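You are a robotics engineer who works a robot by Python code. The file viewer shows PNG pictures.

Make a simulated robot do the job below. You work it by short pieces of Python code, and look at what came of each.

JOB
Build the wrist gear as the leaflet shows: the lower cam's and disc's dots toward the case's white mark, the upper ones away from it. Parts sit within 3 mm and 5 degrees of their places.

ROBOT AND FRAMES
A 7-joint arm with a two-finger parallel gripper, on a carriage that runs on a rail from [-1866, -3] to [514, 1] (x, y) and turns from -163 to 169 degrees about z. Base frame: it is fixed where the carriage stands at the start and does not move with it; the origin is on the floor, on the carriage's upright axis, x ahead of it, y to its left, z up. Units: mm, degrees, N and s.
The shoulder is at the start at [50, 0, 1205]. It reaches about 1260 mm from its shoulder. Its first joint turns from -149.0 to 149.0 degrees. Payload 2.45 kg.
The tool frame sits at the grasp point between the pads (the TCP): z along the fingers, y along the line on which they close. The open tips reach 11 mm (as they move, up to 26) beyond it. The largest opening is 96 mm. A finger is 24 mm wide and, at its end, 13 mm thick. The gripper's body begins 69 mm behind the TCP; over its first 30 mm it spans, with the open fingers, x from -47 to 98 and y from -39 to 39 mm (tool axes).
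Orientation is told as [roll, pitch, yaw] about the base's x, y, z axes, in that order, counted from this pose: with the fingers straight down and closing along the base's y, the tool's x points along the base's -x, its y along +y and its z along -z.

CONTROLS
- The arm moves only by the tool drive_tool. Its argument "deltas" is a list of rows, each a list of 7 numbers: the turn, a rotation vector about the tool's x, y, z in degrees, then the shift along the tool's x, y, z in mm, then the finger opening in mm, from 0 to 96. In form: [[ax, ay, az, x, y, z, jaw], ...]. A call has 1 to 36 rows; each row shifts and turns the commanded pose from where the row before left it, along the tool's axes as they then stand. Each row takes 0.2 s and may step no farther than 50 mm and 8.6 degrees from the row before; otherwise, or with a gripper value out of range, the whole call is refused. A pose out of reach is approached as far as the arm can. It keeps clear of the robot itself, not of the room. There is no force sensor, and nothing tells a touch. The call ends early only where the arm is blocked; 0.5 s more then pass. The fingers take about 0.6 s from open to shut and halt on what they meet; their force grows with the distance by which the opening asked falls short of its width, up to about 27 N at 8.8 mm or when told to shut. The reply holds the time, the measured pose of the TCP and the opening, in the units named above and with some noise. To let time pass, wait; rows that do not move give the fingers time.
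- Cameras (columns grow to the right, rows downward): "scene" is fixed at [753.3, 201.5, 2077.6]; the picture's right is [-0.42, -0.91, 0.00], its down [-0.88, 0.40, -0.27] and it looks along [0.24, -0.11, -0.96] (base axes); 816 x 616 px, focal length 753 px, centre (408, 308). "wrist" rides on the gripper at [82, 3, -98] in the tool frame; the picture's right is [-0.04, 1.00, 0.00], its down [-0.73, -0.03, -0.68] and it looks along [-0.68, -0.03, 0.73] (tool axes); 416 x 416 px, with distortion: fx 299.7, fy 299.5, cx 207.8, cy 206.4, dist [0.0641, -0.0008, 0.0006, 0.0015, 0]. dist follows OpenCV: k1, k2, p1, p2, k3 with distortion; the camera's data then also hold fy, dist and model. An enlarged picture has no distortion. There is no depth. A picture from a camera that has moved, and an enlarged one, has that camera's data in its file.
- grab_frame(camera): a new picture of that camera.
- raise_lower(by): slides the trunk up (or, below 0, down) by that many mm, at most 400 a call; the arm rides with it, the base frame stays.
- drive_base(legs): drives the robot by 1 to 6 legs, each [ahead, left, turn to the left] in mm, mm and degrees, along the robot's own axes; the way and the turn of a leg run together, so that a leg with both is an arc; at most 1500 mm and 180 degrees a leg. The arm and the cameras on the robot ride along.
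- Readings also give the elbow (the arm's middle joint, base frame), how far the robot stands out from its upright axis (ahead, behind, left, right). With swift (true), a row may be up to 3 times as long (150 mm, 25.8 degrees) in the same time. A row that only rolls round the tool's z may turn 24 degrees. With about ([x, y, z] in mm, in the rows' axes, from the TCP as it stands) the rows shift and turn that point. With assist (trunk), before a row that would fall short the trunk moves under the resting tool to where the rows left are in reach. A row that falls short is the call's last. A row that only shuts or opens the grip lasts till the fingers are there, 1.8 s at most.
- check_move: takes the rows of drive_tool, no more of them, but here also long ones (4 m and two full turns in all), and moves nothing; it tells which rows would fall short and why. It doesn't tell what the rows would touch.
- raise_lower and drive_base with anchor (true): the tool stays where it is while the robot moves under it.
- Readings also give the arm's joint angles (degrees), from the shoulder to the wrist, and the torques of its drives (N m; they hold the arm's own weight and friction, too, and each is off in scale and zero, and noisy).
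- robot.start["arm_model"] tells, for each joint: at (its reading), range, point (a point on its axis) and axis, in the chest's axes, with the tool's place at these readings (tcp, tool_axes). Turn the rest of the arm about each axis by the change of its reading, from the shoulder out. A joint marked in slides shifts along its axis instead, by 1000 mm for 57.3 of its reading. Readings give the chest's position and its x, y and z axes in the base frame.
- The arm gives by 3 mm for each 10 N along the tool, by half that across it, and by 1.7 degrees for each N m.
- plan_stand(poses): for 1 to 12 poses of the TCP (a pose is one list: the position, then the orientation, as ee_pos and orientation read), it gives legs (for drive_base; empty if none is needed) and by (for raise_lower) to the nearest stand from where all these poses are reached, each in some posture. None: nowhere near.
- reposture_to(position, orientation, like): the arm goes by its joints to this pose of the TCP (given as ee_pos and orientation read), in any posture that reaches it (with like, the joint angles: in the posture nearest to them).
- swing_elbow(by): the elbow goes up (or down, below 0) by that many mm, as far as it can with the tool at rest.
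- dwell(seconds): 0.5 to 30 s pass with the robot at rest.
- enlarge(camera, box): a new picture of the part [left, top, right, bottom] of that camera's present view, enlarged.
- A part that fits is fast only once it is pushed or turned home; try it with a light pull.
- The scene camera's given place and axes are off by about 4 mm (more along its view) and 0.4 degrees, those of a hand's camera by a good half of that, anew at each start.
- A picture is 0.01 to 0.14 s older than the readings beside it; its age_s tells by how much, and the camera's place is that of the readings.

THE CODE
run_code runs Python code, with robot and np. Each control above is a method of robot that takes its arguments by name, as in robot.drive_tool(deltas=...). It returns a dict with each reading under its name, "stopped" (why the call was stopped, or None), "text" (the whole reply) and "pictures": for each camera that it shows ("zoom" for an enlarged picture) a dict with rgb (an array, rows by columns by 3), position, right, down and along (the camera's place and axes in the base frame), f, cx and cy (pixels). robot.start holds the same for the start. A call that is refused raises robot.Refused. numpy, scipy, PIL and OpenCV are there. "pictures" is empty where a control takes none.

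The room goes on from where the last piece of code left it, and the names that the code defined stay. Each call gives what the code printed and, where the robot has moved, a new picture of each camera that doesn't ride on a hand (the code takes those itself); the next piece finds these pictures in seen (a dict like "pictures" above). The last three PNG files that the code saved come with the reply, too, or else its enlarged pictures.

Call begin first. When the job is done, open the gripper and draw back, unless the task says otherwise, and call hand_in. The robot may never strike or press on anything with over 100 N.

Request:
begin()

```text
The code runs in /workdir/runs/start0.
time_s: 0.0
ee_pos: [715.0, -590.6, 1161.3]
orientation: [-0.1, 0.0, -0.1]
opening: 96.3
joint angles: [41.6, 101.0, 10.8, 14.7, 0.0, -101.0, -41.6]
joint torques: [2.27, 27.48, 8.22, 7.05, 0.41, -0.58, 0.27]
elbow: [641.8, -525.0, 1361.0]
trunk travel left (down, up): [-710.0, 0.0]
robot x, y, heading: [-0.5, 0.4, 0.1]
stands out: [767.0, 2076.0, 311.0, 659.0]
chest position: [0.8, 1.4, 1203.5]
chest axes: [[1.0, 0.0, 0.0], [0.0, 1.0, 0.0], [0.0, 0.0, 1.0]]
at 0 s; pictures: scene
```

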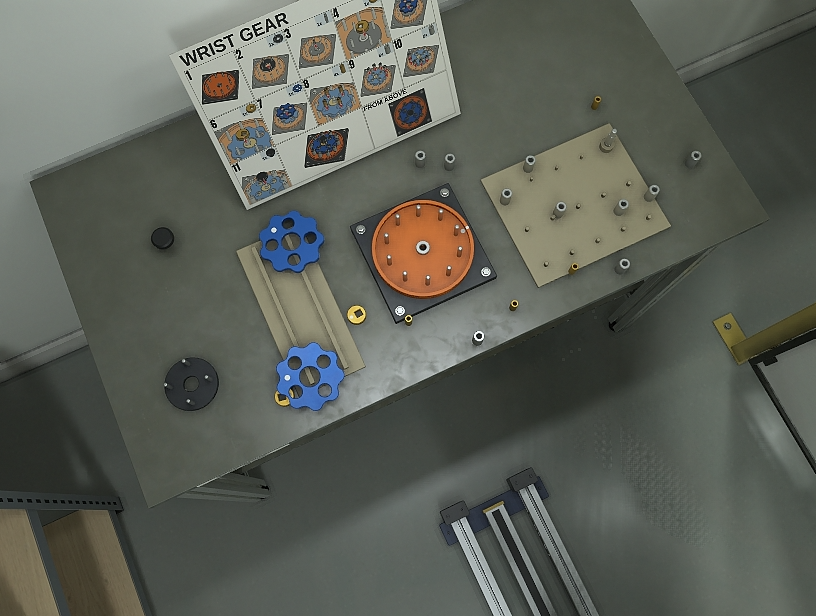

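```python
print({k:v for k,v in robot.start.items() if k!='pictures'})
from PIL import Image
def save(p,name,scale=1):
    im=Image.fromarray(np.asarray(p['rgb']).astype(np.uint8))
    if scale!=1: im=im.resize((int(im.width*scale),int(im.height*scale)),Image.LANCZOS)
    im.save(name)
r=robot.enlarge(camera='scene',box=[160,0,480,220]); p=r['pictures']['zoom']; print(p['rgb'].shape,{k:v for k,v in p.items() if k!='rgb'}); save(p,'a.png')
r=robot.enlarge(camera='scene',box=[330,140,530,350]); save(r['pictures']['zoom'],'b.png')
r=robot.grab_frame(camera='wrist'); save(r['pictures']['wrist'],'c.png');print({k:v for k,v in r['pictures']['wrist'].items() if k!='rgb'})
```

```text
{'stopped': None, 'text': 'time_s: 0.0\nee_pos: [715.0, -590.6, 1161.3]\norientation: [-0.1, 0.0, -0.1]\nopening: 96.3\njoint angles: [41.6, 101.0, 10.8, 14.7, 0.0, -101.0, -41.6]\njoint torques: [2.27, 27.48, 8.22, 7.05, 0.41, -0.58, 0.27]\nelbow: [641.8, -525.0, 1361.0]\ntrunk travel left (down, up): [-710.0, 0.0]\nrobot x, y, heading: [-0.5, 0.4, 0.1]\nstands out: [767.0, 2076.0, 311.0, 659.0]\nchest position: [0.8, 1.4, 1203.5]\nchest axes: [[1.0, 0.0, 0.0], [0.0, 1.0, 0.0], [0.0, 0.0, 1.0]]', 'time_s': 0.0, 'ee_pos': [715.0, -590.6, 1161.3], 'orientation': [-0.1, 0.0, -0.1], 'opening': 96.3, 'joint angles': [41.6, 101.0, 10.8, 14.7, 0.0, -101.0, -41.6], 'joint torques': [2.27, 27.48, 8.22, 7.05, 0.41, -0.58, 0.27], 'elbow': [641.8, -525.0, 1361.0], 'trunk travel left (down, up)': [-710.0, 0.0], 'robot x, y, heading': [-0.5, 0.4, 0.1], 'stands out': [767.0, 2076.0, 311.0, 659.0], 'chest position': [0.8, 1.4, 1203.5], 'chest axes': [[1.0, 0.0, 0.0], [0.0, 1.0, 0.0], [0.0, 0.0, 1.0]], 'arm_model': {'at': [41.58, 101.0, 10.84, 14.65, -0.01, -101.0, -41.58], 'range': [[-147.0, 147.0], [38.0, 138.0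], [0.0, 17.0], [0.0, 17.0], [-164.0, 164.0], [-115.0, 115.0], [-172.0, 172.0]], 'point': [[50.0, 0.0, -130.0], [50.0, 0.0, 0.0], [438.6, -344.7, 101.0], [641.0, -524.4, 153.6], [641.0, -524.4, 153.6], [714.5, -589.5, 172.7], [714.5, -589.5, 107.7]], 'axis': [[0.0, 0.0, -1.0], [-0.6637, -0.748, 0.0], [0.7343, -0.6515, 0.1908], [0.7343, -0.6515, 0.1908], [0.7343, -0.6515, 0.1908], [-0.6637, -0.748, 0.0001], [-0.0001, -0.0001, -1.0]], 'slides': [False, False, True, True, False, False, False], 'tcp': [714.5, -589.5, -43.9], 'tool_axes': [[-1.0, 0.0, 0.0001], [0.0, 1.0, -0.0001], [-0.0001, -0.0001, -1.0]]}}
(616, 816, 3) {'position': array([ 753.3,  201.5, 2077.6]), 'right': array([-0.417 , -0.9089,  0.    ]), 'down': array([-0.8756,  0.4017, -0.2683]), 'along': array([ 0.2439, -0.1119, -0.9633]), 'f': 1920.9, 'cx': 632.4, 'cy': 785.4, 'age_s': 0.086}
{'position': array([ 631.5, -586.1, 1259.4]), 'right': array([ 4.090e-02,  9.992e-01, -8.000e-04]), 'down': array([ 0.734 , -0.0295,  0.6785]), 'along': array([ 0.6779, -0.0283, -0.7346]), 'f': 299.7, 'cx': 207.8, 'cy': 206.4, 'fy': 299.5, 'dist': array([ 0.0641, -0.0008,  0.0006,  0.0015,  0.    ]), 'model': 'radial', 'age_s': 0.042}
at 0 s; pictures: a.png, b.png, c.png
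```

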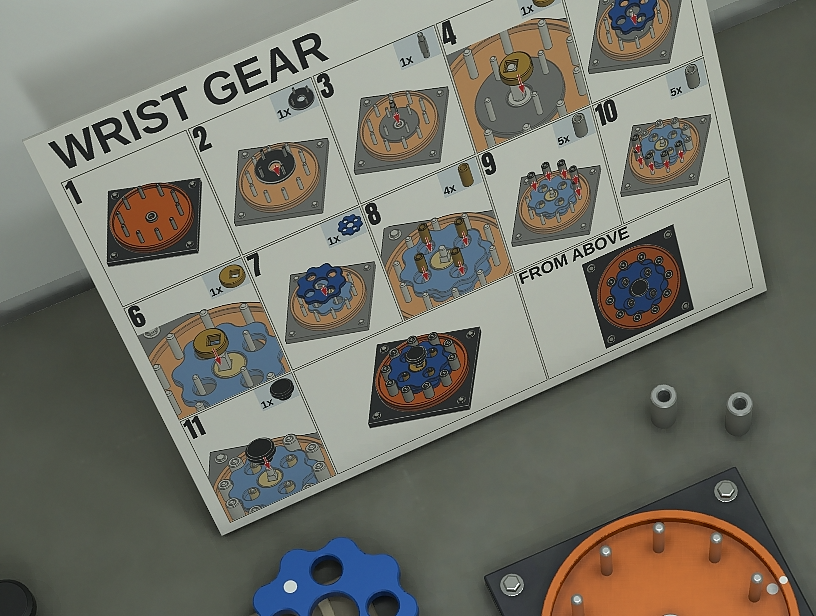

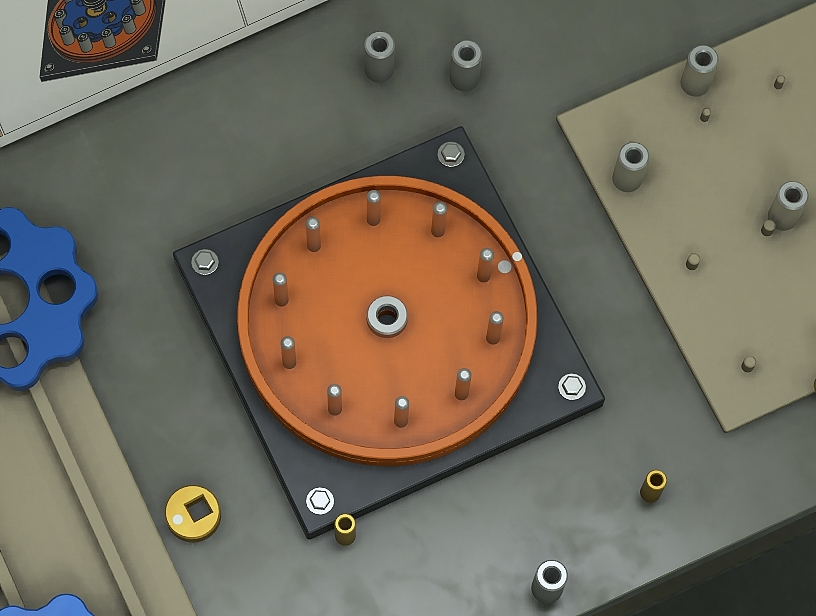

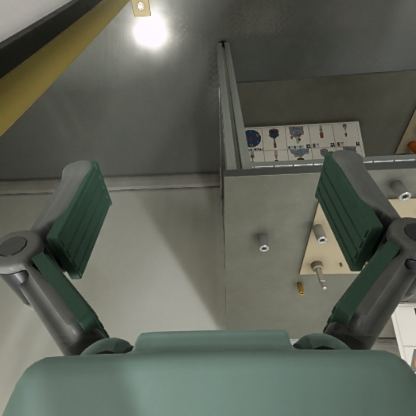

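```python
def zoom(box,name,cam='scene'):
    r=robot.enlarge(camera=cam,box=list(box)); p=r['pictures']['zoom']; save(p,name); return p
zoom([180,20,316,123],'a.png');zoom([290,0,440,113],'b.png');zoom([205,100,341,203],'c.png')
```

```text
at 0 s; pictures: a.png, b.png, c.png
```

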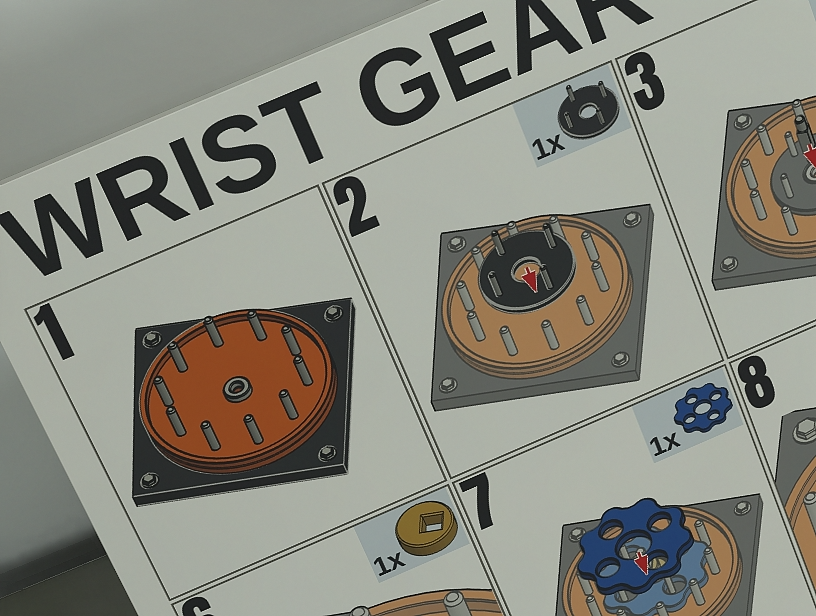

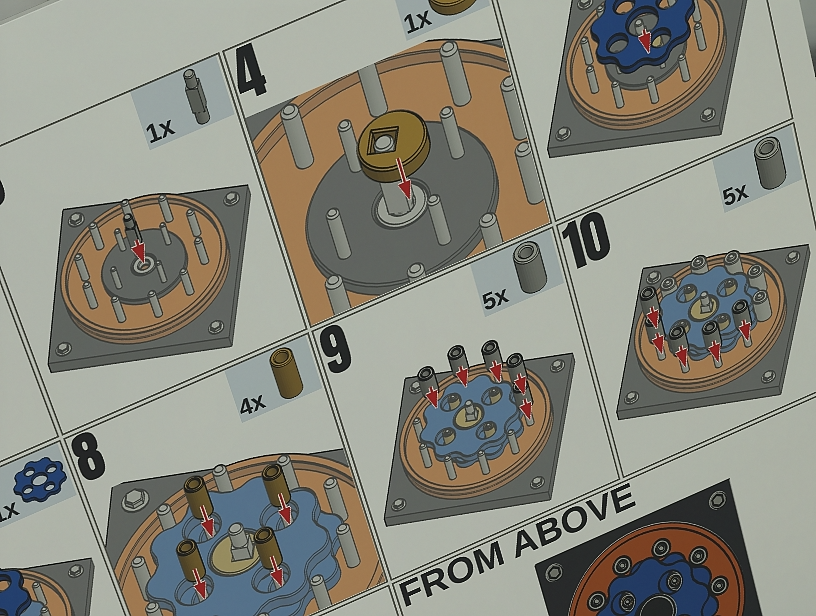

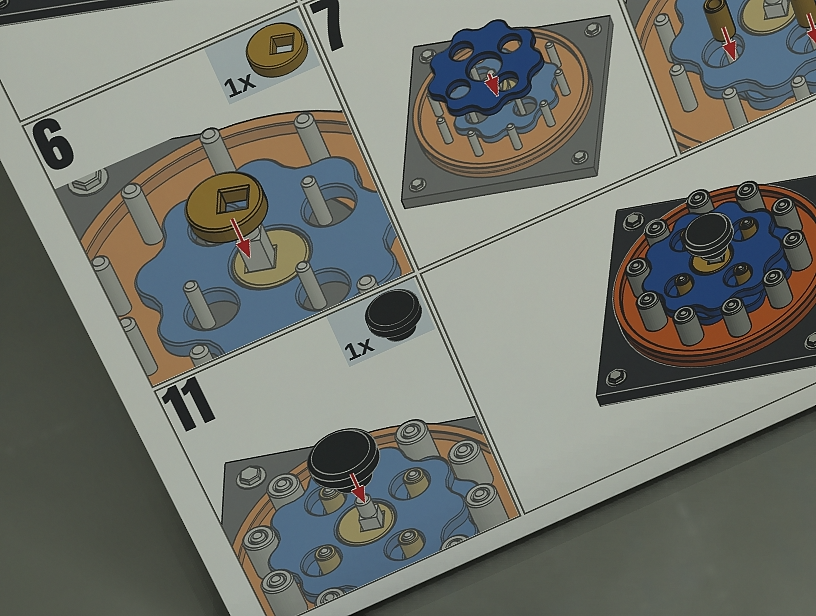

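```python
zoom([300,40,450,153],'a.png');zoom([340,60,470,160],'b.png');zoom([230,110,366,213],'c.png')
```

```text
at 0 s; pictures: a.png, b.png, c.png
```

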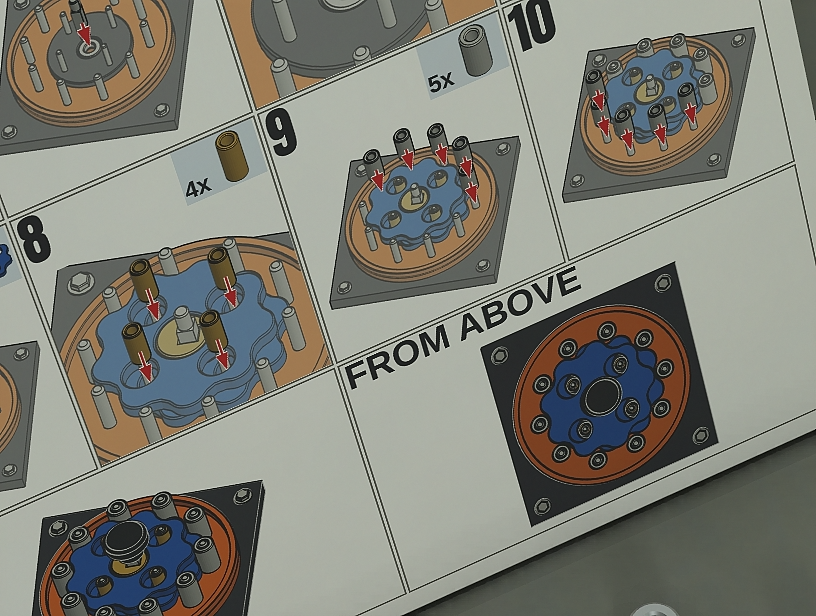

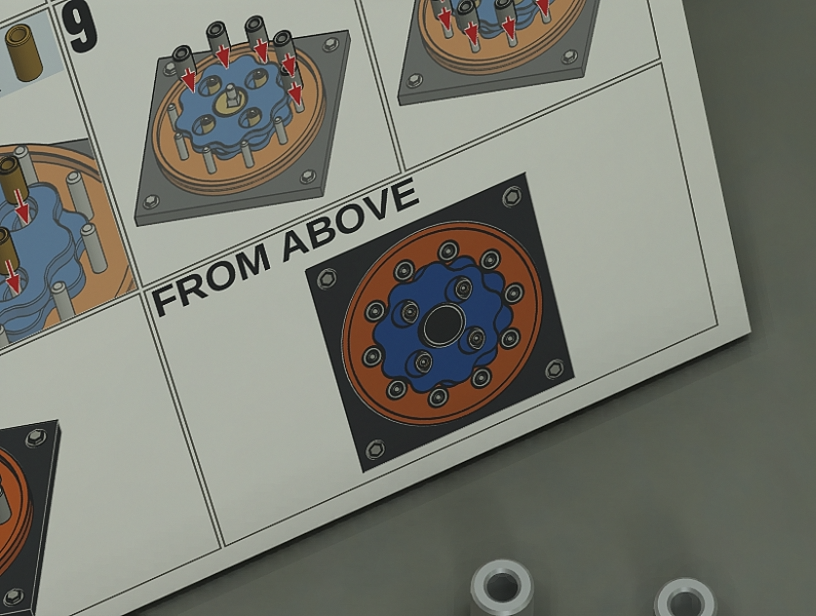

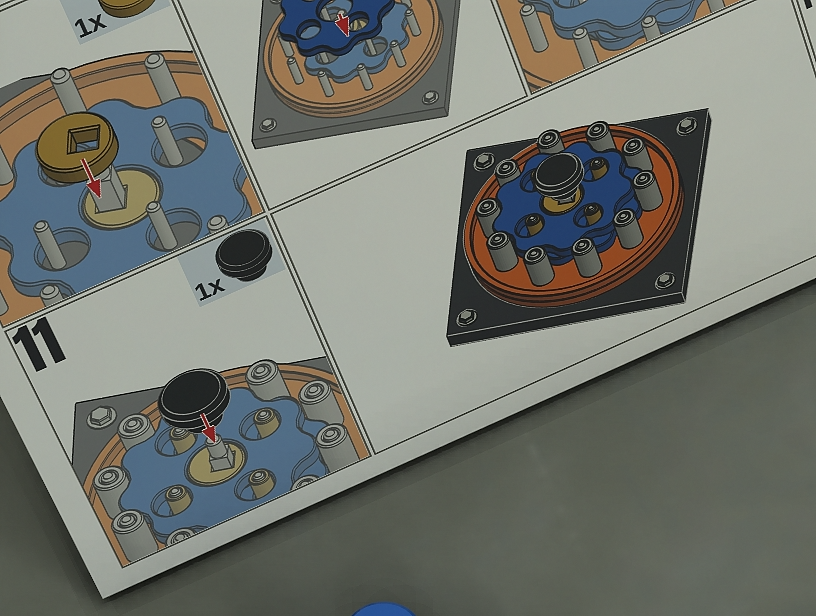

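```python
zoom([140,200,380,430],'a.png');zoom([470,80,720,300],'b.png');zoom([240,330,376,433],'c.png')
```

```text
at 0 s; pictures: a.png, b.png, c.png
```

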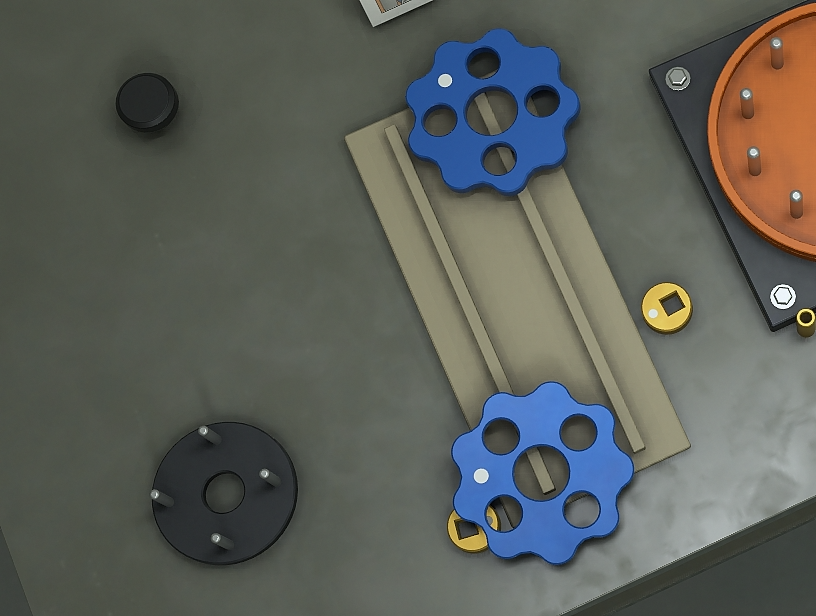

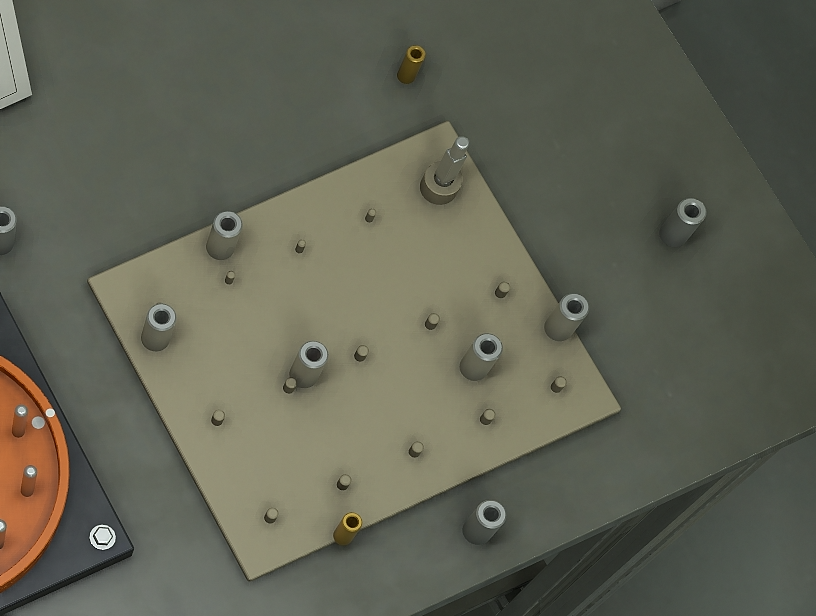

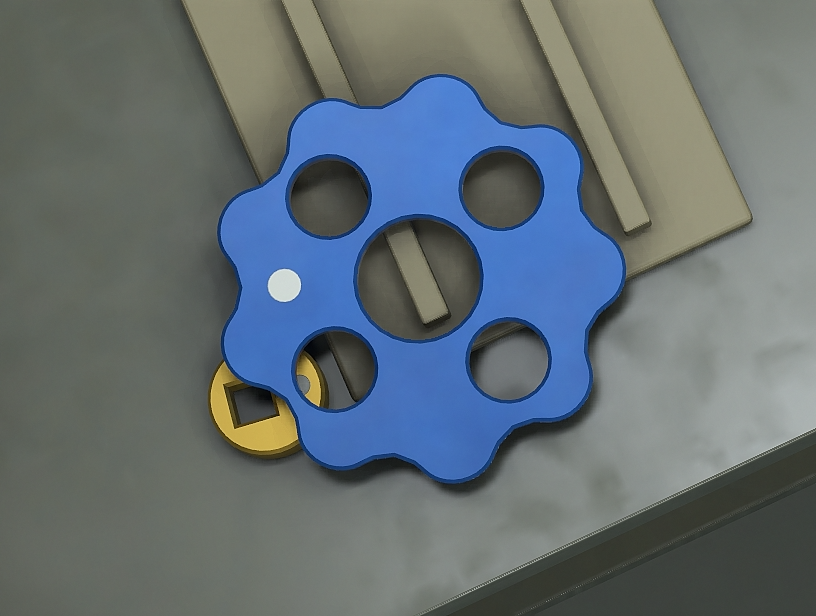

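```python
import cv2, time, pickle
from scipy.spatial.transform import Rotation as Rot
from scipy.optimize import least_squares
np.set_printoptions(precision=2,suppress=True,linewidth=160)
R0=np.diag([-1.,1,-1])
def Rof(o): return Rot.from_euler('xyz',o,degrees=True).as_matrix()@R0
def oof(R): return Rot.from_matrix(R@R0.T).as_euler('xyz',degrees=True)
def ray(p,uv):
    u,v=uv
    if p.get('dist') is not None and np.any(p['dist']):
        K=np.array([[p['f'],0,p['cx']],[0,p.get('fy',p['f']),p['cy']],[0,0,1]])
        x,y=cv2.undistortPoints(np.array([[[u,v]]],float),K,np.array(p['dist'],float))[0,0]
    else: x,y=(u-p['cx'])/p['f'],(v-p['cy'])/p.get('fy',p['f'])
    d=x*np.array(p['right'])+y*np.array(p['down'])+np.array(p['along'])
    return np.array(p['position'],float),d/np.linalg.norm(d)
def onz(p,uv,z):
    o,d=ray(p,uv); return o+d*(z-o[2])/d[2]
def proj(p,X):
    X=np.atleast_2d(X)-np.array(p['position'])
    x=X@p['right']/(X@p['along']); y=X@p['down']/(X@p['along'])
    if p.get('dist') is not None:
        k1,k2,p1,p2,k3=p['dist']; r2=x*x+y*y; s=1+k1*r2+k2*r2*r2
        x,y=x*s+2*p1*x*y+p2*(r2+2*x*x), y*s+p1*(r2+2*y*y)+2*p2*x*y
    return np.stack([x*p['f']+p['cx'],y*p.get('fy',p['f'])+p['cy']],1)
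def tri(obs):
    A=np.zeros((3,3));b=np.zeros(3)
    rs=[ray(p,uv) for p,uv in obs]
    for o,d in rs:
        M=np.eye(3)-np.outer(d,d);A+=M;b+=M@o
    X=np.linalg.solve(A,b)
    return X,[float(np.linalg.norm(np.cross(X-o,d))) for o,d in rs]
S0=robot.start['pictures']['scene']
W=robot.grab_frame(camera='wrist')['pictures']['wrist']
print(tri([(S0,(696,156)),(W,(264,247))]))
print(tri([(S0,(654,190)),(W,(322,240))]))
print(tri([(S0,(597,99)),(W,(302,293))]))
print(tri([(S0,(768,219)),(W,(224,176))]))
save(W,'a.png',2)
```

```text
(array([1090.81, -499.99,  888.52]), [5.647128643506783, 5.647128643507123])
(array([1063.01, -398.55,  897.25]), [5.121203719155722, 5.121203719156029])
(array([1261.95, -399.11,  885.05]), [5.403322115138548, 5.403322115138537])
(array([ 944.06, -574.67,  852.13]), [5.457692322366135, 5.457692322366387])
at 0 s; pictures: a.png
```

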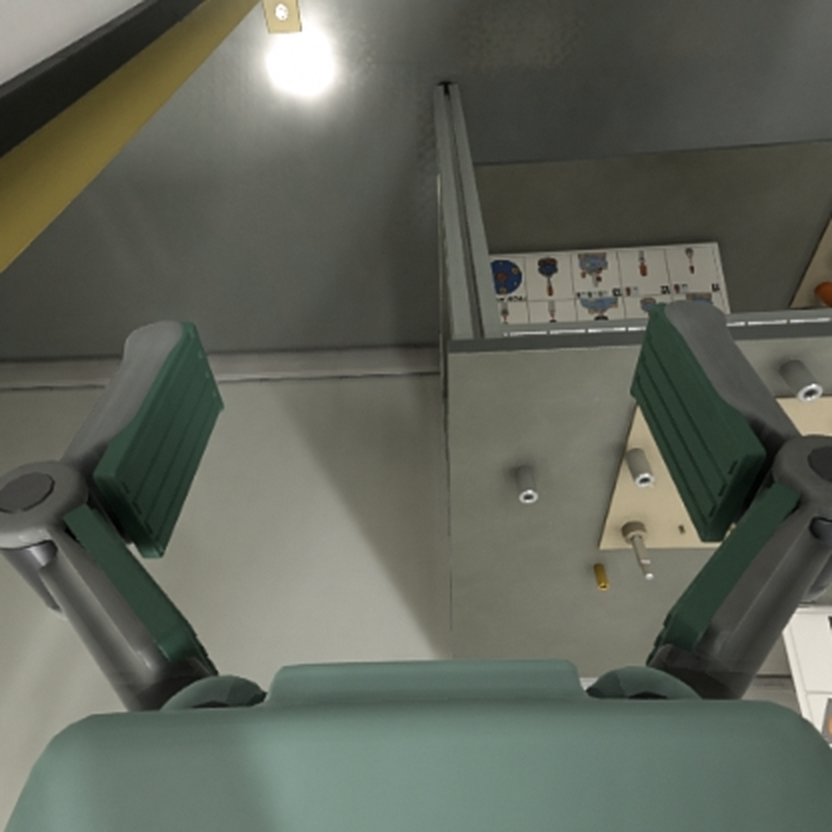

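```python
pts={'case':(423,247,875),'plate':(191,384,860),'knob':(162,237,880),'discA':(292,241,880),'discB':(310,376,880),'cam1':(357,314,862),'cam2':(284,397,862),'shaft':(614,131,920),
'r1':(420,155,890),'r2':(450,158,890),'r3':(479,336,890),'r4':(507,193,890),'r5':(530,160,890),'r6':(561,206,890),'r7':(623,204,890),'r8':(654,190,890),'r9':(696,156,890),'r10':(625,263,890),
'b1':(408,319,885),'b2':(515,303,885),'b3':(575,267,885),'b4':(597,99,885),'tc1':(768,219,852),'tc2':(150,507,852),'tc3':(31,181,852),'lf1':(247,208,855),'lf2':(461,114,855)}
for k,(u,v,z) in pts.items(): print(k,onz(S0,(u,v),z))
import inspect
print([m for m in dir(robot) if not m.startswith('_')])
print(robot.plan_stand(poses=[[1100,500,900,0,0,0],[1260,-400,900,0,0,0],[1100,30,900,0,0,90],[1300,400,900,0,0,0]]))
```

```text
case [1144.77   -6.08  875.  ]
plate [1092.24  435.65  860.  ]
knob [1343.93  389.25  880.  ]
discA [1245.36  191.73  880.  ]
discB [1019.02  253.17  880.  ]
cam1 [1087.17  142.11  862.  ]
cam2 [1008.75  305.56  862.  ]
shaft [1184.83 -383.35  920.  ]
r1 [1295.74  -70.26  890.  ]
r2 [1268.87 -115.1   890.  ]
r3 [963.24 -21.35 890.  ]
r4 [1168.89 -175.34  890.  ]
r5 [1207.68 -239.35  890.  ]
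r6 [1109.16 -248.05  890.  ]
r7 [1068.41 -345.68  890.  ]
r8 [1068.97 -406.48  890.  ]
r9 [1094.43 -504.46  890.  ]
r10 [ 974.06 -297.12  890.  ]
b1 [1038.27   70.76  885.  ]
b2 [ 989.56 -100.73  885.  ]
b3 [1003.6  -219.95  885.  ]
b4 [1266.11 -404.14  885.  ]
tc1 [ 948.09 -579.59  852.  ]
tc2 [937.48 563.56 852.  ]
tc3 [1554.57  568.95  852.  ]
lf1 [1345.38  239.76  855.  ]
lf2 [1354.97 -180.37  855.  ]
['Refused', 'start']
{'stopped': None, 'text': 'legs: [[511.1, 0.9, 0.0]]\nby: 0.0', 'legs': [[511.1, 0.9, 0.0]], 'by': 0.0, 'pictures': {}}
at 0 s; pictures: scene
```

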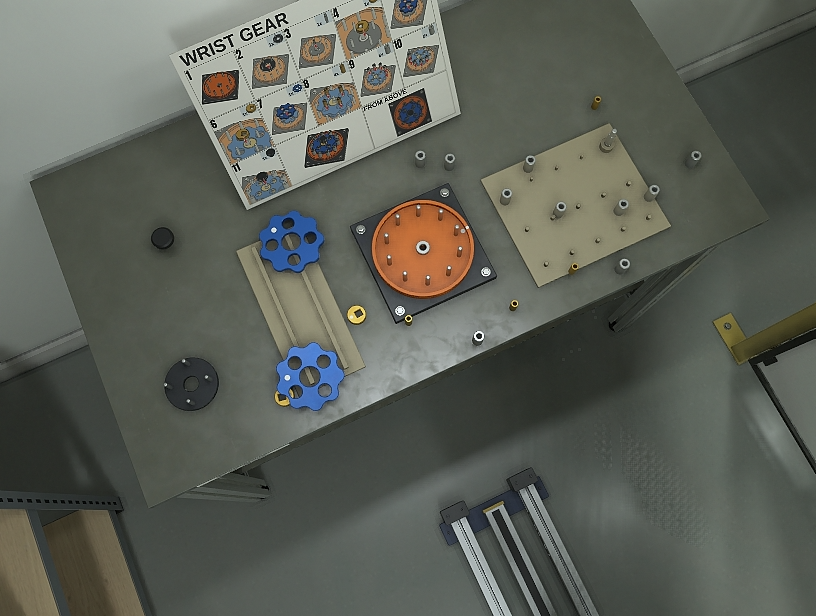

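```python
class St: pass
st=St(); st.last=robot.start; st.jaw=96.
def upd(r):
    if 'ee_pos' in r: st.last=r
    return r
def meas(r=None):
    r=r or st.last
    return np.array(r['ee_pos'],float),Rof(r['orientation'])
def sync():
    st.p,st.R=meas()
def rows_to(p0,Ra,p1,Rb,jaw,step=40,astep=7.5):
    rv=Rot.from_matrix(Ra.T@Rb).as_rotvec(degrees=True)
    n=int(max(1,np.ceil(np.linalg.norm(p1-p0)/step),np.ceil(np.linalg.norm(rv)/astep)))
    rows=[];R=Ra.copy()
    for i in range(n):
        sh=R.T@((p1-p0)/n)
        rows.append([*map(float,rv/n),*map(float,sh),float(jaw)])
        R=R@Rot.from_rotvec(rv/n,degrees=True).as_matrix()
    return rows
r=upd(robot.drive_base(legs=[[400,0,0]])); print(r['text']); sync()
```

```text
time_s: 2.9
ee_pos: [1114.6, -591.4, 1162.3]
orientation: [-0.1, 0.0, -0.2]
opening: 96.3
joint angles: [41.6, 101.0, 10.8, 14.7, 0.0, -101.0, -41.6]
joint torques: [2.38, 27.79, 8.16, 7.21, 0.44, -0.61, 0.3]
elbow: [1039.2, -525.9, 1358.0]
trunk travel left (down, up): [-710.0, 0.0]
robot x, y, heading: [400.6, -2.4, -0.4]
stands out: [767.0, 2478.0, 311.0, 659.0]
chest position: [400.2, 0.1, 1204.2]
chest axes: [[1.0, -0.0014, 0.0001], [0.0014, 1.0, 0.0002], [-0.0001, -0.0002, 1.0]]
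at 3 s; pictures: scene
```

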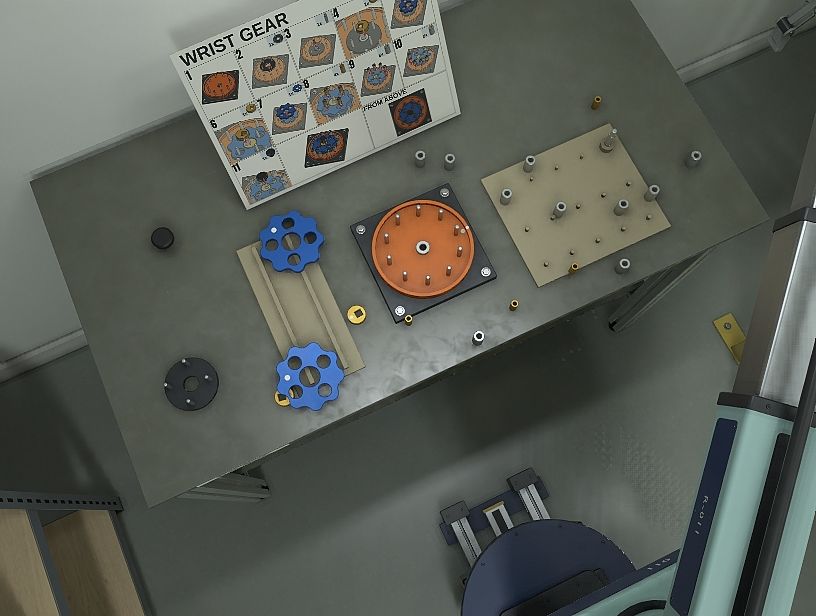

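```python
def Z(box,cam='scene'):
    return robot.enlarge(camera=cam,box=[float(b) for b in box])['pictures']['zoom']
def Zc(X,w=136):
    u,v=proj(S0,X)[0]; h=w*616/816
    return Z([u-w/2,v-h/2,u+w/2,v+h/2])
ref={}
for k,(u,v,z) in pts.items():
    if k[:2] in('tc','lf'): continue
    ref[k]=Zc(onz(S0,(u,v),z),136 if k!='case' else 160)
def drive(rows,**kw):
    for i in range(0,len(rows),36):
        r=upd(robot.drive_tool(deltas=rows[i:i+36],**kw))
        if r['stopped']:
            print('STOPPED',r['stopped']); sync(); return r
    return r
def goto(p=None,o=None,jaw=None,step=40,astep=7.5,R=None,pad=0):
    p=st.p.copy() if p is None else np.array(p,float)
    if R is None: R=st.R if o is None else Rof(o if np.ndim(o) else [0,0,o])
    if jaw is not None: st.jaw=jaw
    rows=rows_to(st.p,st.R,p,R,st.jaw,step,astep)+[[0,0,0,0,0,0,float(st.jaw)]]*pad
    st.p,st.R=p,R
    return drive(rows)
def show(r=None):
    r=r or st.last
    print('t',r['time_s'],'pos',r['ee_pos'],'ori',r['orientation'],'open',r['opening'],'| cmd',st.p,oof(st.R))
r=goto([1130,-10,1020],0); print(r['text']); show(); print(r['pictures'].keys())
W=robot.grab_frame(camera='wrist')['pictures']['wrist']; save(W,'a.png',2)
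save(ref['case'],'b.png'); save(ref['discA'],'c.png')
```

```text
time_s: 6.4
ee_pos: [1129.2, -8.1, 1020.8]
orientation: [-0.2, 0.0, 0.0]
opening: 96.3
joint angles: [0.5, 92.7, 4.7, 7.9, -0.2, -92.7, -0.5]
joint torques: [2.6, 20.96, 0.57, 3.92, 0.51, -0.54, 0.25]
elbow: [1032.6, -5.7, 1234.4]
joints allow a turn about the tool's z of: [170.0, -170.0]
trunk travel left (down, up): [-710.0, 0.0]
robot x, y, heading: [400.9, -2.4, -0.4]
stands out: [775.0, 2478.0, 311.0, 219.0]
chest position: [400.7, 0.1, 1204.2]
chest axes: [[1.0, -0.0015, 0.0], [0.0015, 1.0, 0.0002], [0.0, -0.0002, 1.0]]
t 6.4 pos [1129.2, -8.1, 1020.8] ori [-0.2, 0.0, 0.0] open 96.3 | cmd [1130.  -10. 1020.] [0. 0. 0.]
dict_keys([])
at 6 s; pictures: scene, a.png, b.png, c.png
```

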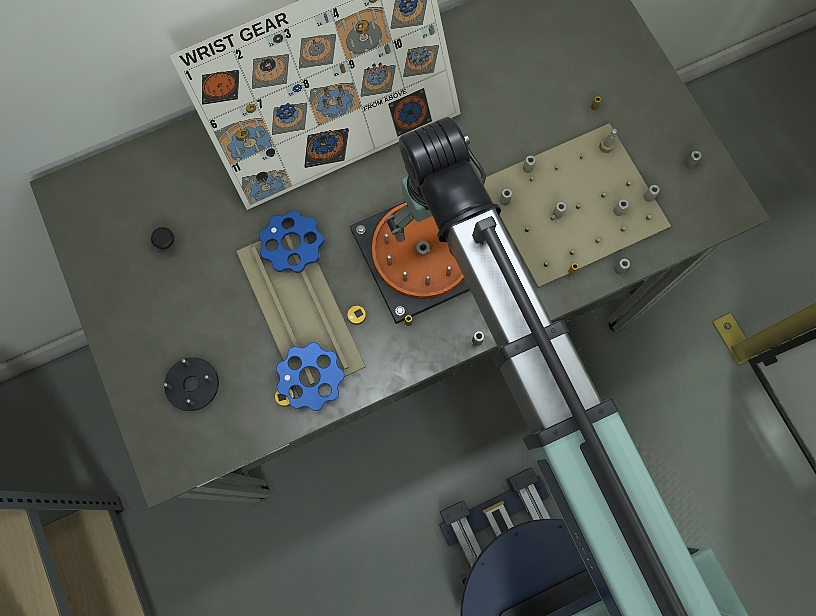

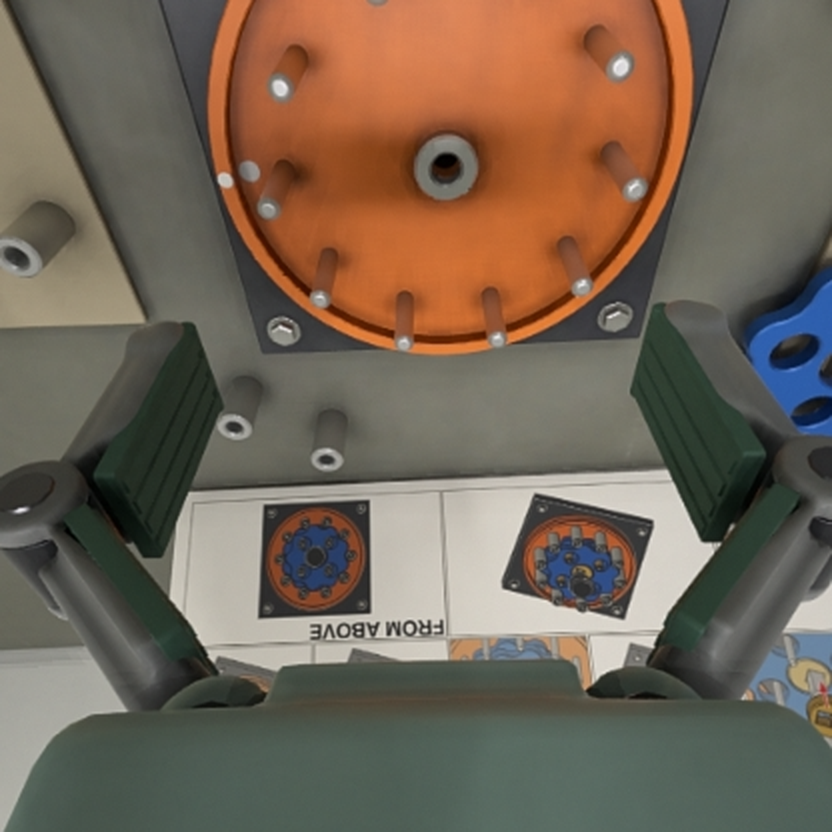

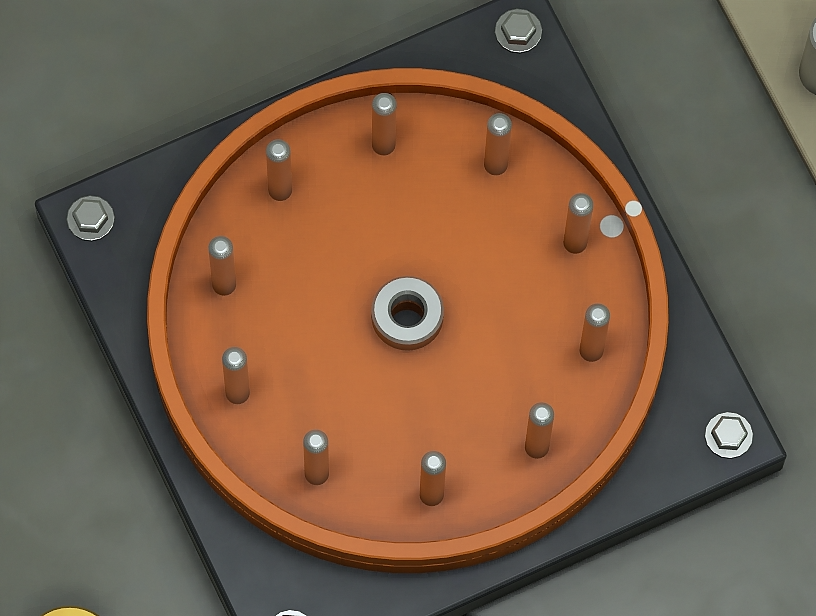

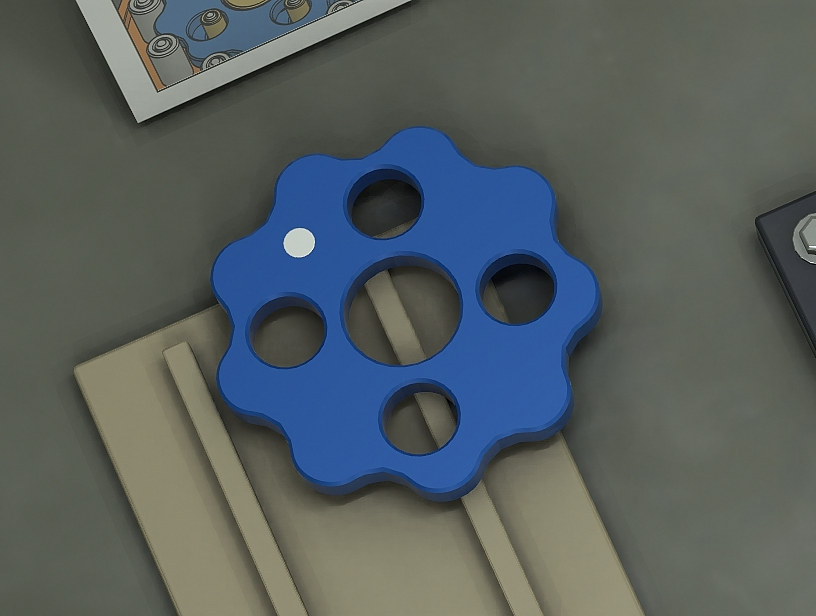

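```python
t=time.time()
for i in range(5):
    r=robot.grab_frame(camera='wrist'); p=r['pictures']['wrist']; print(r.get('ee_pos'),r.get('orientation'),p['position'],p['along']*100,p['right']*100)
print(r['text']); print(time.time()-t)
t=time.time()
for i in range(6):
    r=robot.dwell(seconds=0.5); print(r['ee_pos'],r['orientation'],r['joint angles'],r['joint torques'],r['robot x, y, heading'],r['chest position'])
print(time.time()-t)
t=time.time();p=Z([100,0,340,240],'wrist'); print(p['rgb'].shape,{k:v for k,v in p.items() if k!='rgb'},time.time()-t); save(p,'a.png')
p=Z([188,50,258,120],'wrist'); save(p,'b.png');print(p['rgb'].shape,{k:v for k,v in p.items() if k!='rgb'})
```

```text
None None [1047.9   -4.1 1119.6] [ 67.85  -3.02 -73.39] [ 4.13 99.91 -0.3 ]
None None [1047.9   -4.1 1119.6] [ 67.85  -3.02 -73.39] [ 4.13 99.91 -0.3 ]
None None [1047.9   -4.1 1119.6] [ 67.85  -3.02 -73.39] [ 4.13 99.91 -0.3 ]
None None [1047.9   -4.1 1119.6] [ 67.85  -3.02 -73.39] [ 4.13 99.91 -0.3 ]
None None [1047.9   -4.1 1119.6] [ 67.85  -3.02 -73.39] [ 4.13 99.91 -0.3 ]
taken
2.383333683013916
[1129.2, -7.9, 1020.6] [-0.1, 0.0, -0.1] [0.6, 92.7, 4.7, 7.9, 0.0, -92.7, -0.6] [2.65, 20.65, 0.74, 4.06, 0.45, -0.62, 0.27] [401.0, -2.4, -0.4] [401.1, 1.0, 1205.6]
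[1129.2, -8.0, 1020.7] [-0.1, 0.0, -0.1] [0.6, 92.7, 4.7, 7.9, 0.0, -92.7, -0.6] [2.42, 20.57, 0.78, 4.1, 0.44, -0.6, 0.3] [401.0, -2.4, -0.4] [401.1, 1.0, 1205.6]
[1129.2, -8.0, 1020.7] [-0.1, 0.0, -0.1] [0.6, 92.7, 4.7, 7.9, 0.0, -92.7, -0.6] [2.48, 20.34, 0.79, 4.01, 0.42, -0.58, 0.3] [401.0, -2.4, -0.4] [401.1, 1.0, 1205.6]
[1129.2, -8.0, 1020.7] [-0.1, 0.0, -0.1] [0.6, 92.7, 4.7, 7.9, 0.0, -92.7, -0.6] [2.5, 20.51, 0.64, 3.97, 0.42, -0.57, 0.3] [401.0, -2.4, -0.4] [401.1, 1.0, 1205.6]
[1129.2, -8.0, 1020.7] [-0.1, 0.0, -0.1] [0.6, 92.7, 4.7, 7.9, 0.0, -92.7, -0.6] [2.31, 20.52, 0.72, 3.87, 0.45, -0.6, 0.29] [401.0, -2.4, -0.4] [401.1, 1.0, 1205.6]
[1129.2, -8.0, 1020.7] [-0.1, 0.0, -0.1] [0.6, 92.7, 4.7, 7.9, 0.0, -92.7, -0.6] [2.35, 20.52, 0.62, 3.96, 0.43, -0.58, 0.31] [401.0, -2.4, -0.4] [401.1, 1.0, 1205.6]
1.5396578311920166
(416, 416, 3) {'position': array([1047.5,   -3.7, 1119.8]), 'right': array([0.04, 1.  , 0.  ]), 'down': array([ 0.73, -0.03,  0.68]), 'along': array([ 0.68, -0.03, -0.73]), 'f': 525.6, 'cx': 187.5, 'cy': 354.7, 'age_s': 0.031} 0.5304906368255615
(416, 416, 3) {'position': array([1047.5,   -3.7, 1119.8]), 'right': array([0.04, 1.  , 0.  ]), 'down': array([ 0.73, -0.03,  0.68]), 'along': array([ 0.68, -0.03, -0.73]), 'f': 1793.7, 'cx': 117.9, 'cy': 925.7, 'age_s': 0.031}
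at 9 s; pictures: scene, a.png, b.png
```

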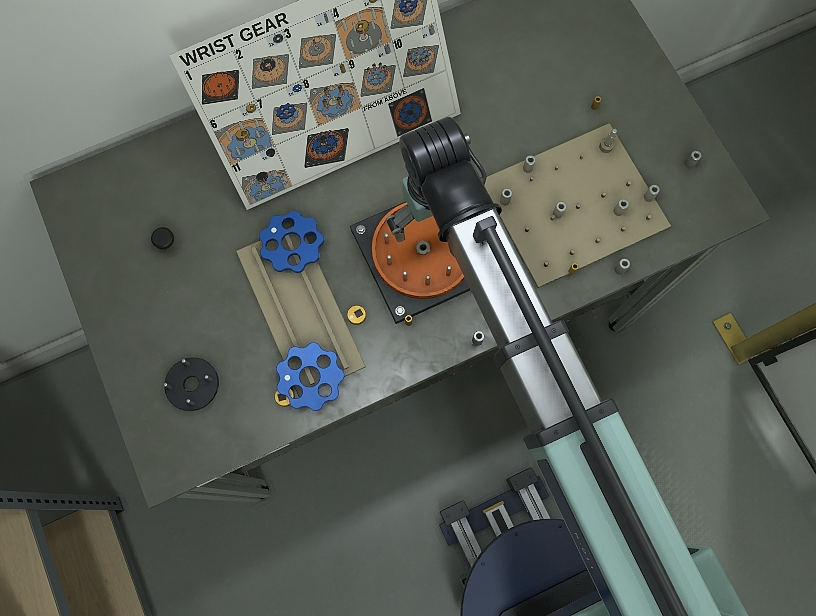

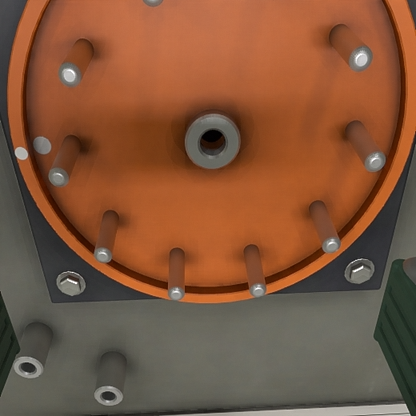

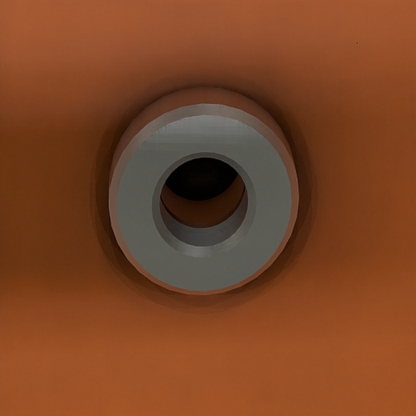

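```python
W1=robot.grab_frame(camera='wrist')['pictures']['wrist']
pc=ref['case']
print(tri([(pc,(633,208)),(W1,(112.5,90))]))
print(tri([(pc,(611,226)),(W1,(124.5,85.5))]))
print(tri([(pc,(407,310)),(W1,(223,83.5))]))
print(tri([(pc,(582,203)),(W1,(134,104.5))]))
print(tri([(pc,(221,246)),(W1,(317,93.5))]))
print(tri([(pc,(519,31)),(W1,(141.5,165.5))]))
print(tri([(pc,(90,215)),(W1,(308,159))]))
```

```text
(array([1164.1 , -103.45,  818.22]), [0.132123768793074, 0.1321237687932472])
(array([1175.38, -103.01,  776.04]), [0.45412830889654576, 0.45412830889607864])
(array([1127.52,    2.63,  917.09]), [3.0955585069227847, 3.0955585069227136])
(array([1159.73,  -75.86,  861.42]), [2.2674863166922394, 2.2674863166921226])
(array([1141.87,   54.9 ,  950.55]), [20.356850768610354, 20.35685076861037])
(array([1225.47,  -82.9 ,  861.07]), [2.869208898466433, 2.869208898466495])
(array([1210.88,   80.01,  887.61]), [3.7458649169945266, 3.74586491699456])
at 9 s; pictures: none, as the robot has not moved
```

```python
def Wf():
    return robot.grab_frame(camera='wrist')['pictures']['wrist']
def settle(s=0.5):
    return upd(robot.dwell(seconds=s))
def look_pose(X,yaw,dist,roll=0,pitch=0,vpix=150):
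    # TCP pose such that X appears at the image column centre, row vpix, at range dist
    R=Rot.from_euler('z',yaw,degrees=True).as_matrix()@Rof([roll,pitch,0])
    al=np.array([-0.68,-0.03,0.73]);dn=np.array([-0.73,-0.03,-0.68])
    d=al+dn*(vpix-206)/300; d/=np.linalg.norm(d)
    return np.array(X)-R@(np.array([82,3,-98])+d*dist),R
C0=np.array([1145,-6,880.])
views=[]
def goyaw(p,R,**kw):
    # go through yaw monotonic (never across 180)
    y0=oof(st.R)[2];y1=oof(R)[2]
    if abs(y1-y0)>170:
        goto((st.p+p)/2,(y0+y1)/2,**kw)
    return goto(p,R=R,**kw)
ims=[]
for yaw in (0,60,120,-60,-120):
    p,R=look_pose(C0,yaw,250,vpix=110); print(yaw,p)
    goyaw(p,R); settle(); w=Wf(); views.append(dict(w=w,r=st.last)); ims.append(w['rgb']); show()
Image.fromarray(np.vstack([np.hstack(ims[:3]),np.hstack(ims[3:]+[ims[0]*0])])).save('a.png')
```

```text
0 [1120.48   -4.13 1008.12]
t 10.8 pos [1119.2, -2.2, 1008.3] ori [-0.1, 0.0, -0.1] open 96.3 | cmd [1120.48   -4.13 1008.12] [0. 0. 0.]
60 [1131.12  -26.3  1008.12]
t 13.4 pos [1130.4, -23.9, 1007.7] ori [0.2, -0.1, 60.1] open 96.3 | cmd [1131.12  -26.3  1008.12] [ 0.  0. 60.]
120 [1155.64  -28.17 1008.12]
t 16.1 pos [1155.1, -27.6, 1008.6] ori [0.2, -0.2, 120.0] open 96.3 | cmd [1155.64  -28.17 1008.12] [  0.   0. 120.]
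-60 [1134.36   16.17 1008.12]
t 22.3 pos [1134.5, 17.9, 1007.6] ori [0.0, 0.0, -59.8] open 96.3 | cmd [1134.36   16.17 1008.12] [  0.   0. -60.]
-120 [1158.88   14.3  1008.12]
t 25.0 pos [1158.6, 15.5, 1008.4] ori [-0.1, -0.1, -119.9] open 96.3 | cmd [1158.88   14.3  1008.12] [   0.    0. -120.]
at 25 s; pictures: scene, a.png
```

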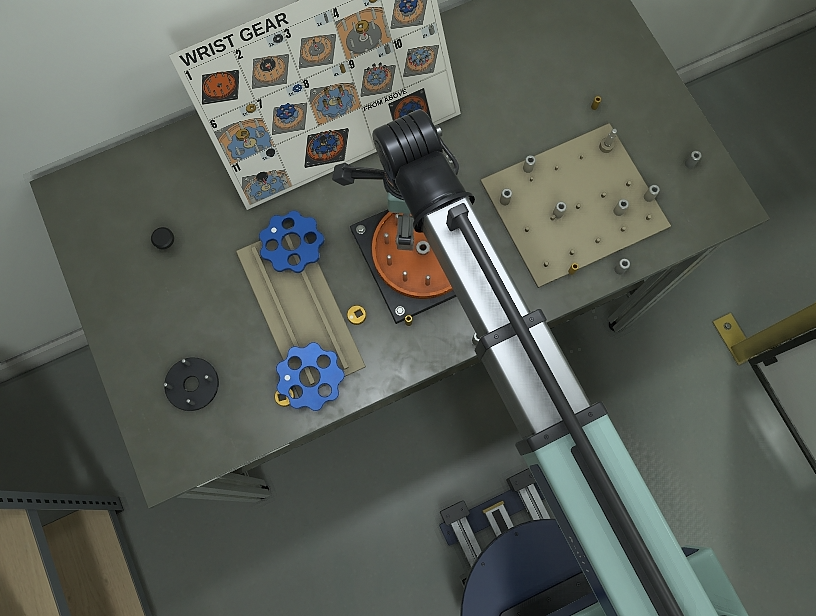

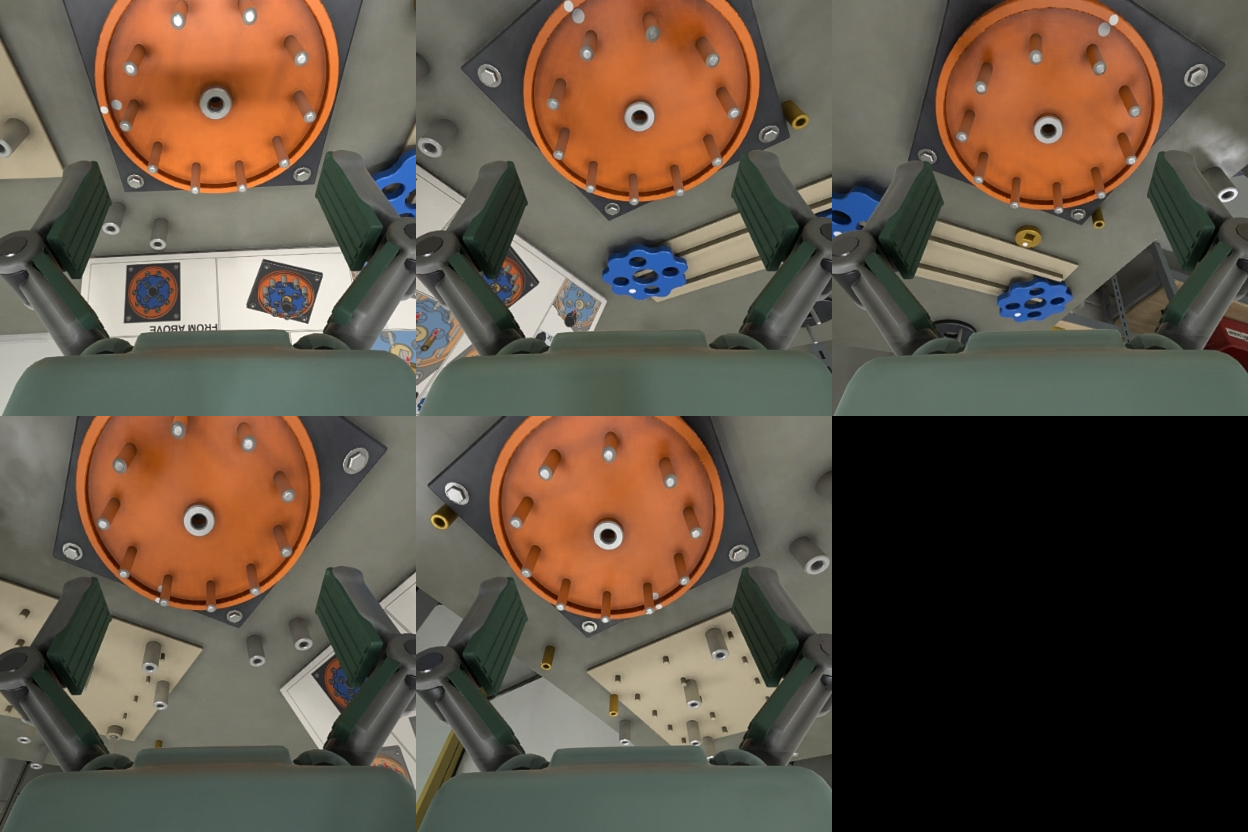

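```python
V=[v['w'] for v in views]
print(tri(list(zip(V,[(215,103),(223,116),(215,129),(199,104),(192,119)]))))
print(tri(list(zip(V,[(126,126),(171,51),(267,66),(164,187),(233,194)]))))
print(tri(list(zip([V[0],V[1],V[2],V[4]],[(104,110),(152,6),(281,19),(242,190)]))))
print(tri(list(zip([V[0],V[1],V[2]],[(117,105),(163,17),(272,30)]))))
print(tri(list(zip(V,[(310,115),(262,194),(185,206),(248,26),(134,56)]))))
```

```text
(array([1134.04,    1.99,  891.09]), [0.9501774957776651, 1.6979044630733031, 0.910983122435319, 1.2166531791748671, 1.6892569449439694])
(array([1134.41,  -59.84,  919.27]), [1.5940053625773392, 2.5478517934553224, 1.1623160165506556, 0.9402520163392926, 1.2874874304782686])
(array([1134.48,  -80.26,  894.19]), [1.2136429698006208, 1.4982353364017342, 1.0238317238929229, 1.405745581322003])
(array([1133.26,  -72.13,  889.04]), [1.3212228842022644, 1.3278154775494198, 0.738691247017521])
(array([1133.38,   63.33,  920.05]), [0.15905945360007837, 0.7775529104776329, 3.887564197147139, 1.8805012614493837, 4.748745545333157])
at 25 s; pictures: none, as the robot has not moved
```

```python
def WZ(X,w=70,cur=None):
    cur=cur or Wf()
    u,v=proj(cur,X)[0]
    if not(0<=u<416 and 0<=v<416): return None
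    u=np.clip(u,w/2,416-w/2);v=np.clip(v,w/2,416-w/2)
    return Z([u-w/2,v-w/2,u+w/2,v+w/2],'wrist')
def mosaic(ims,n,name,scale=1):
    ims=[np.asarray(i['rgb'] if isinstance(i,dict) else i) for i in ims]
    while len(ims)%n: ims.append(ims[0]*0)
    im=Image.fromarray(np.vstack([np.hstack(ims[i:i+n]) for i in range(0,len(ims),n)]).astype(np.uint8))
    if scale!=1: im=im.resize((int(im.width*scale),int(im.height*scale)),Image.LANCZOS)
    im.save(name)
CC=np.array([1134,2.])
def pin0(k): 
    a=np.radians(-90+36*k); return np.array([CC[0]+62*np.cos(a),CC[1]+62*np.sin(a),919.5])
cur=Wf()
zs=[WZ(X,70,cur) for X in [[1134,2,891],pin0(0),pin0(2),pin0(4),pin0(6),pin0(8)]]
mosaic(zs,3,'a.png')
```

```text
at 25 s; pictures: a.png
```

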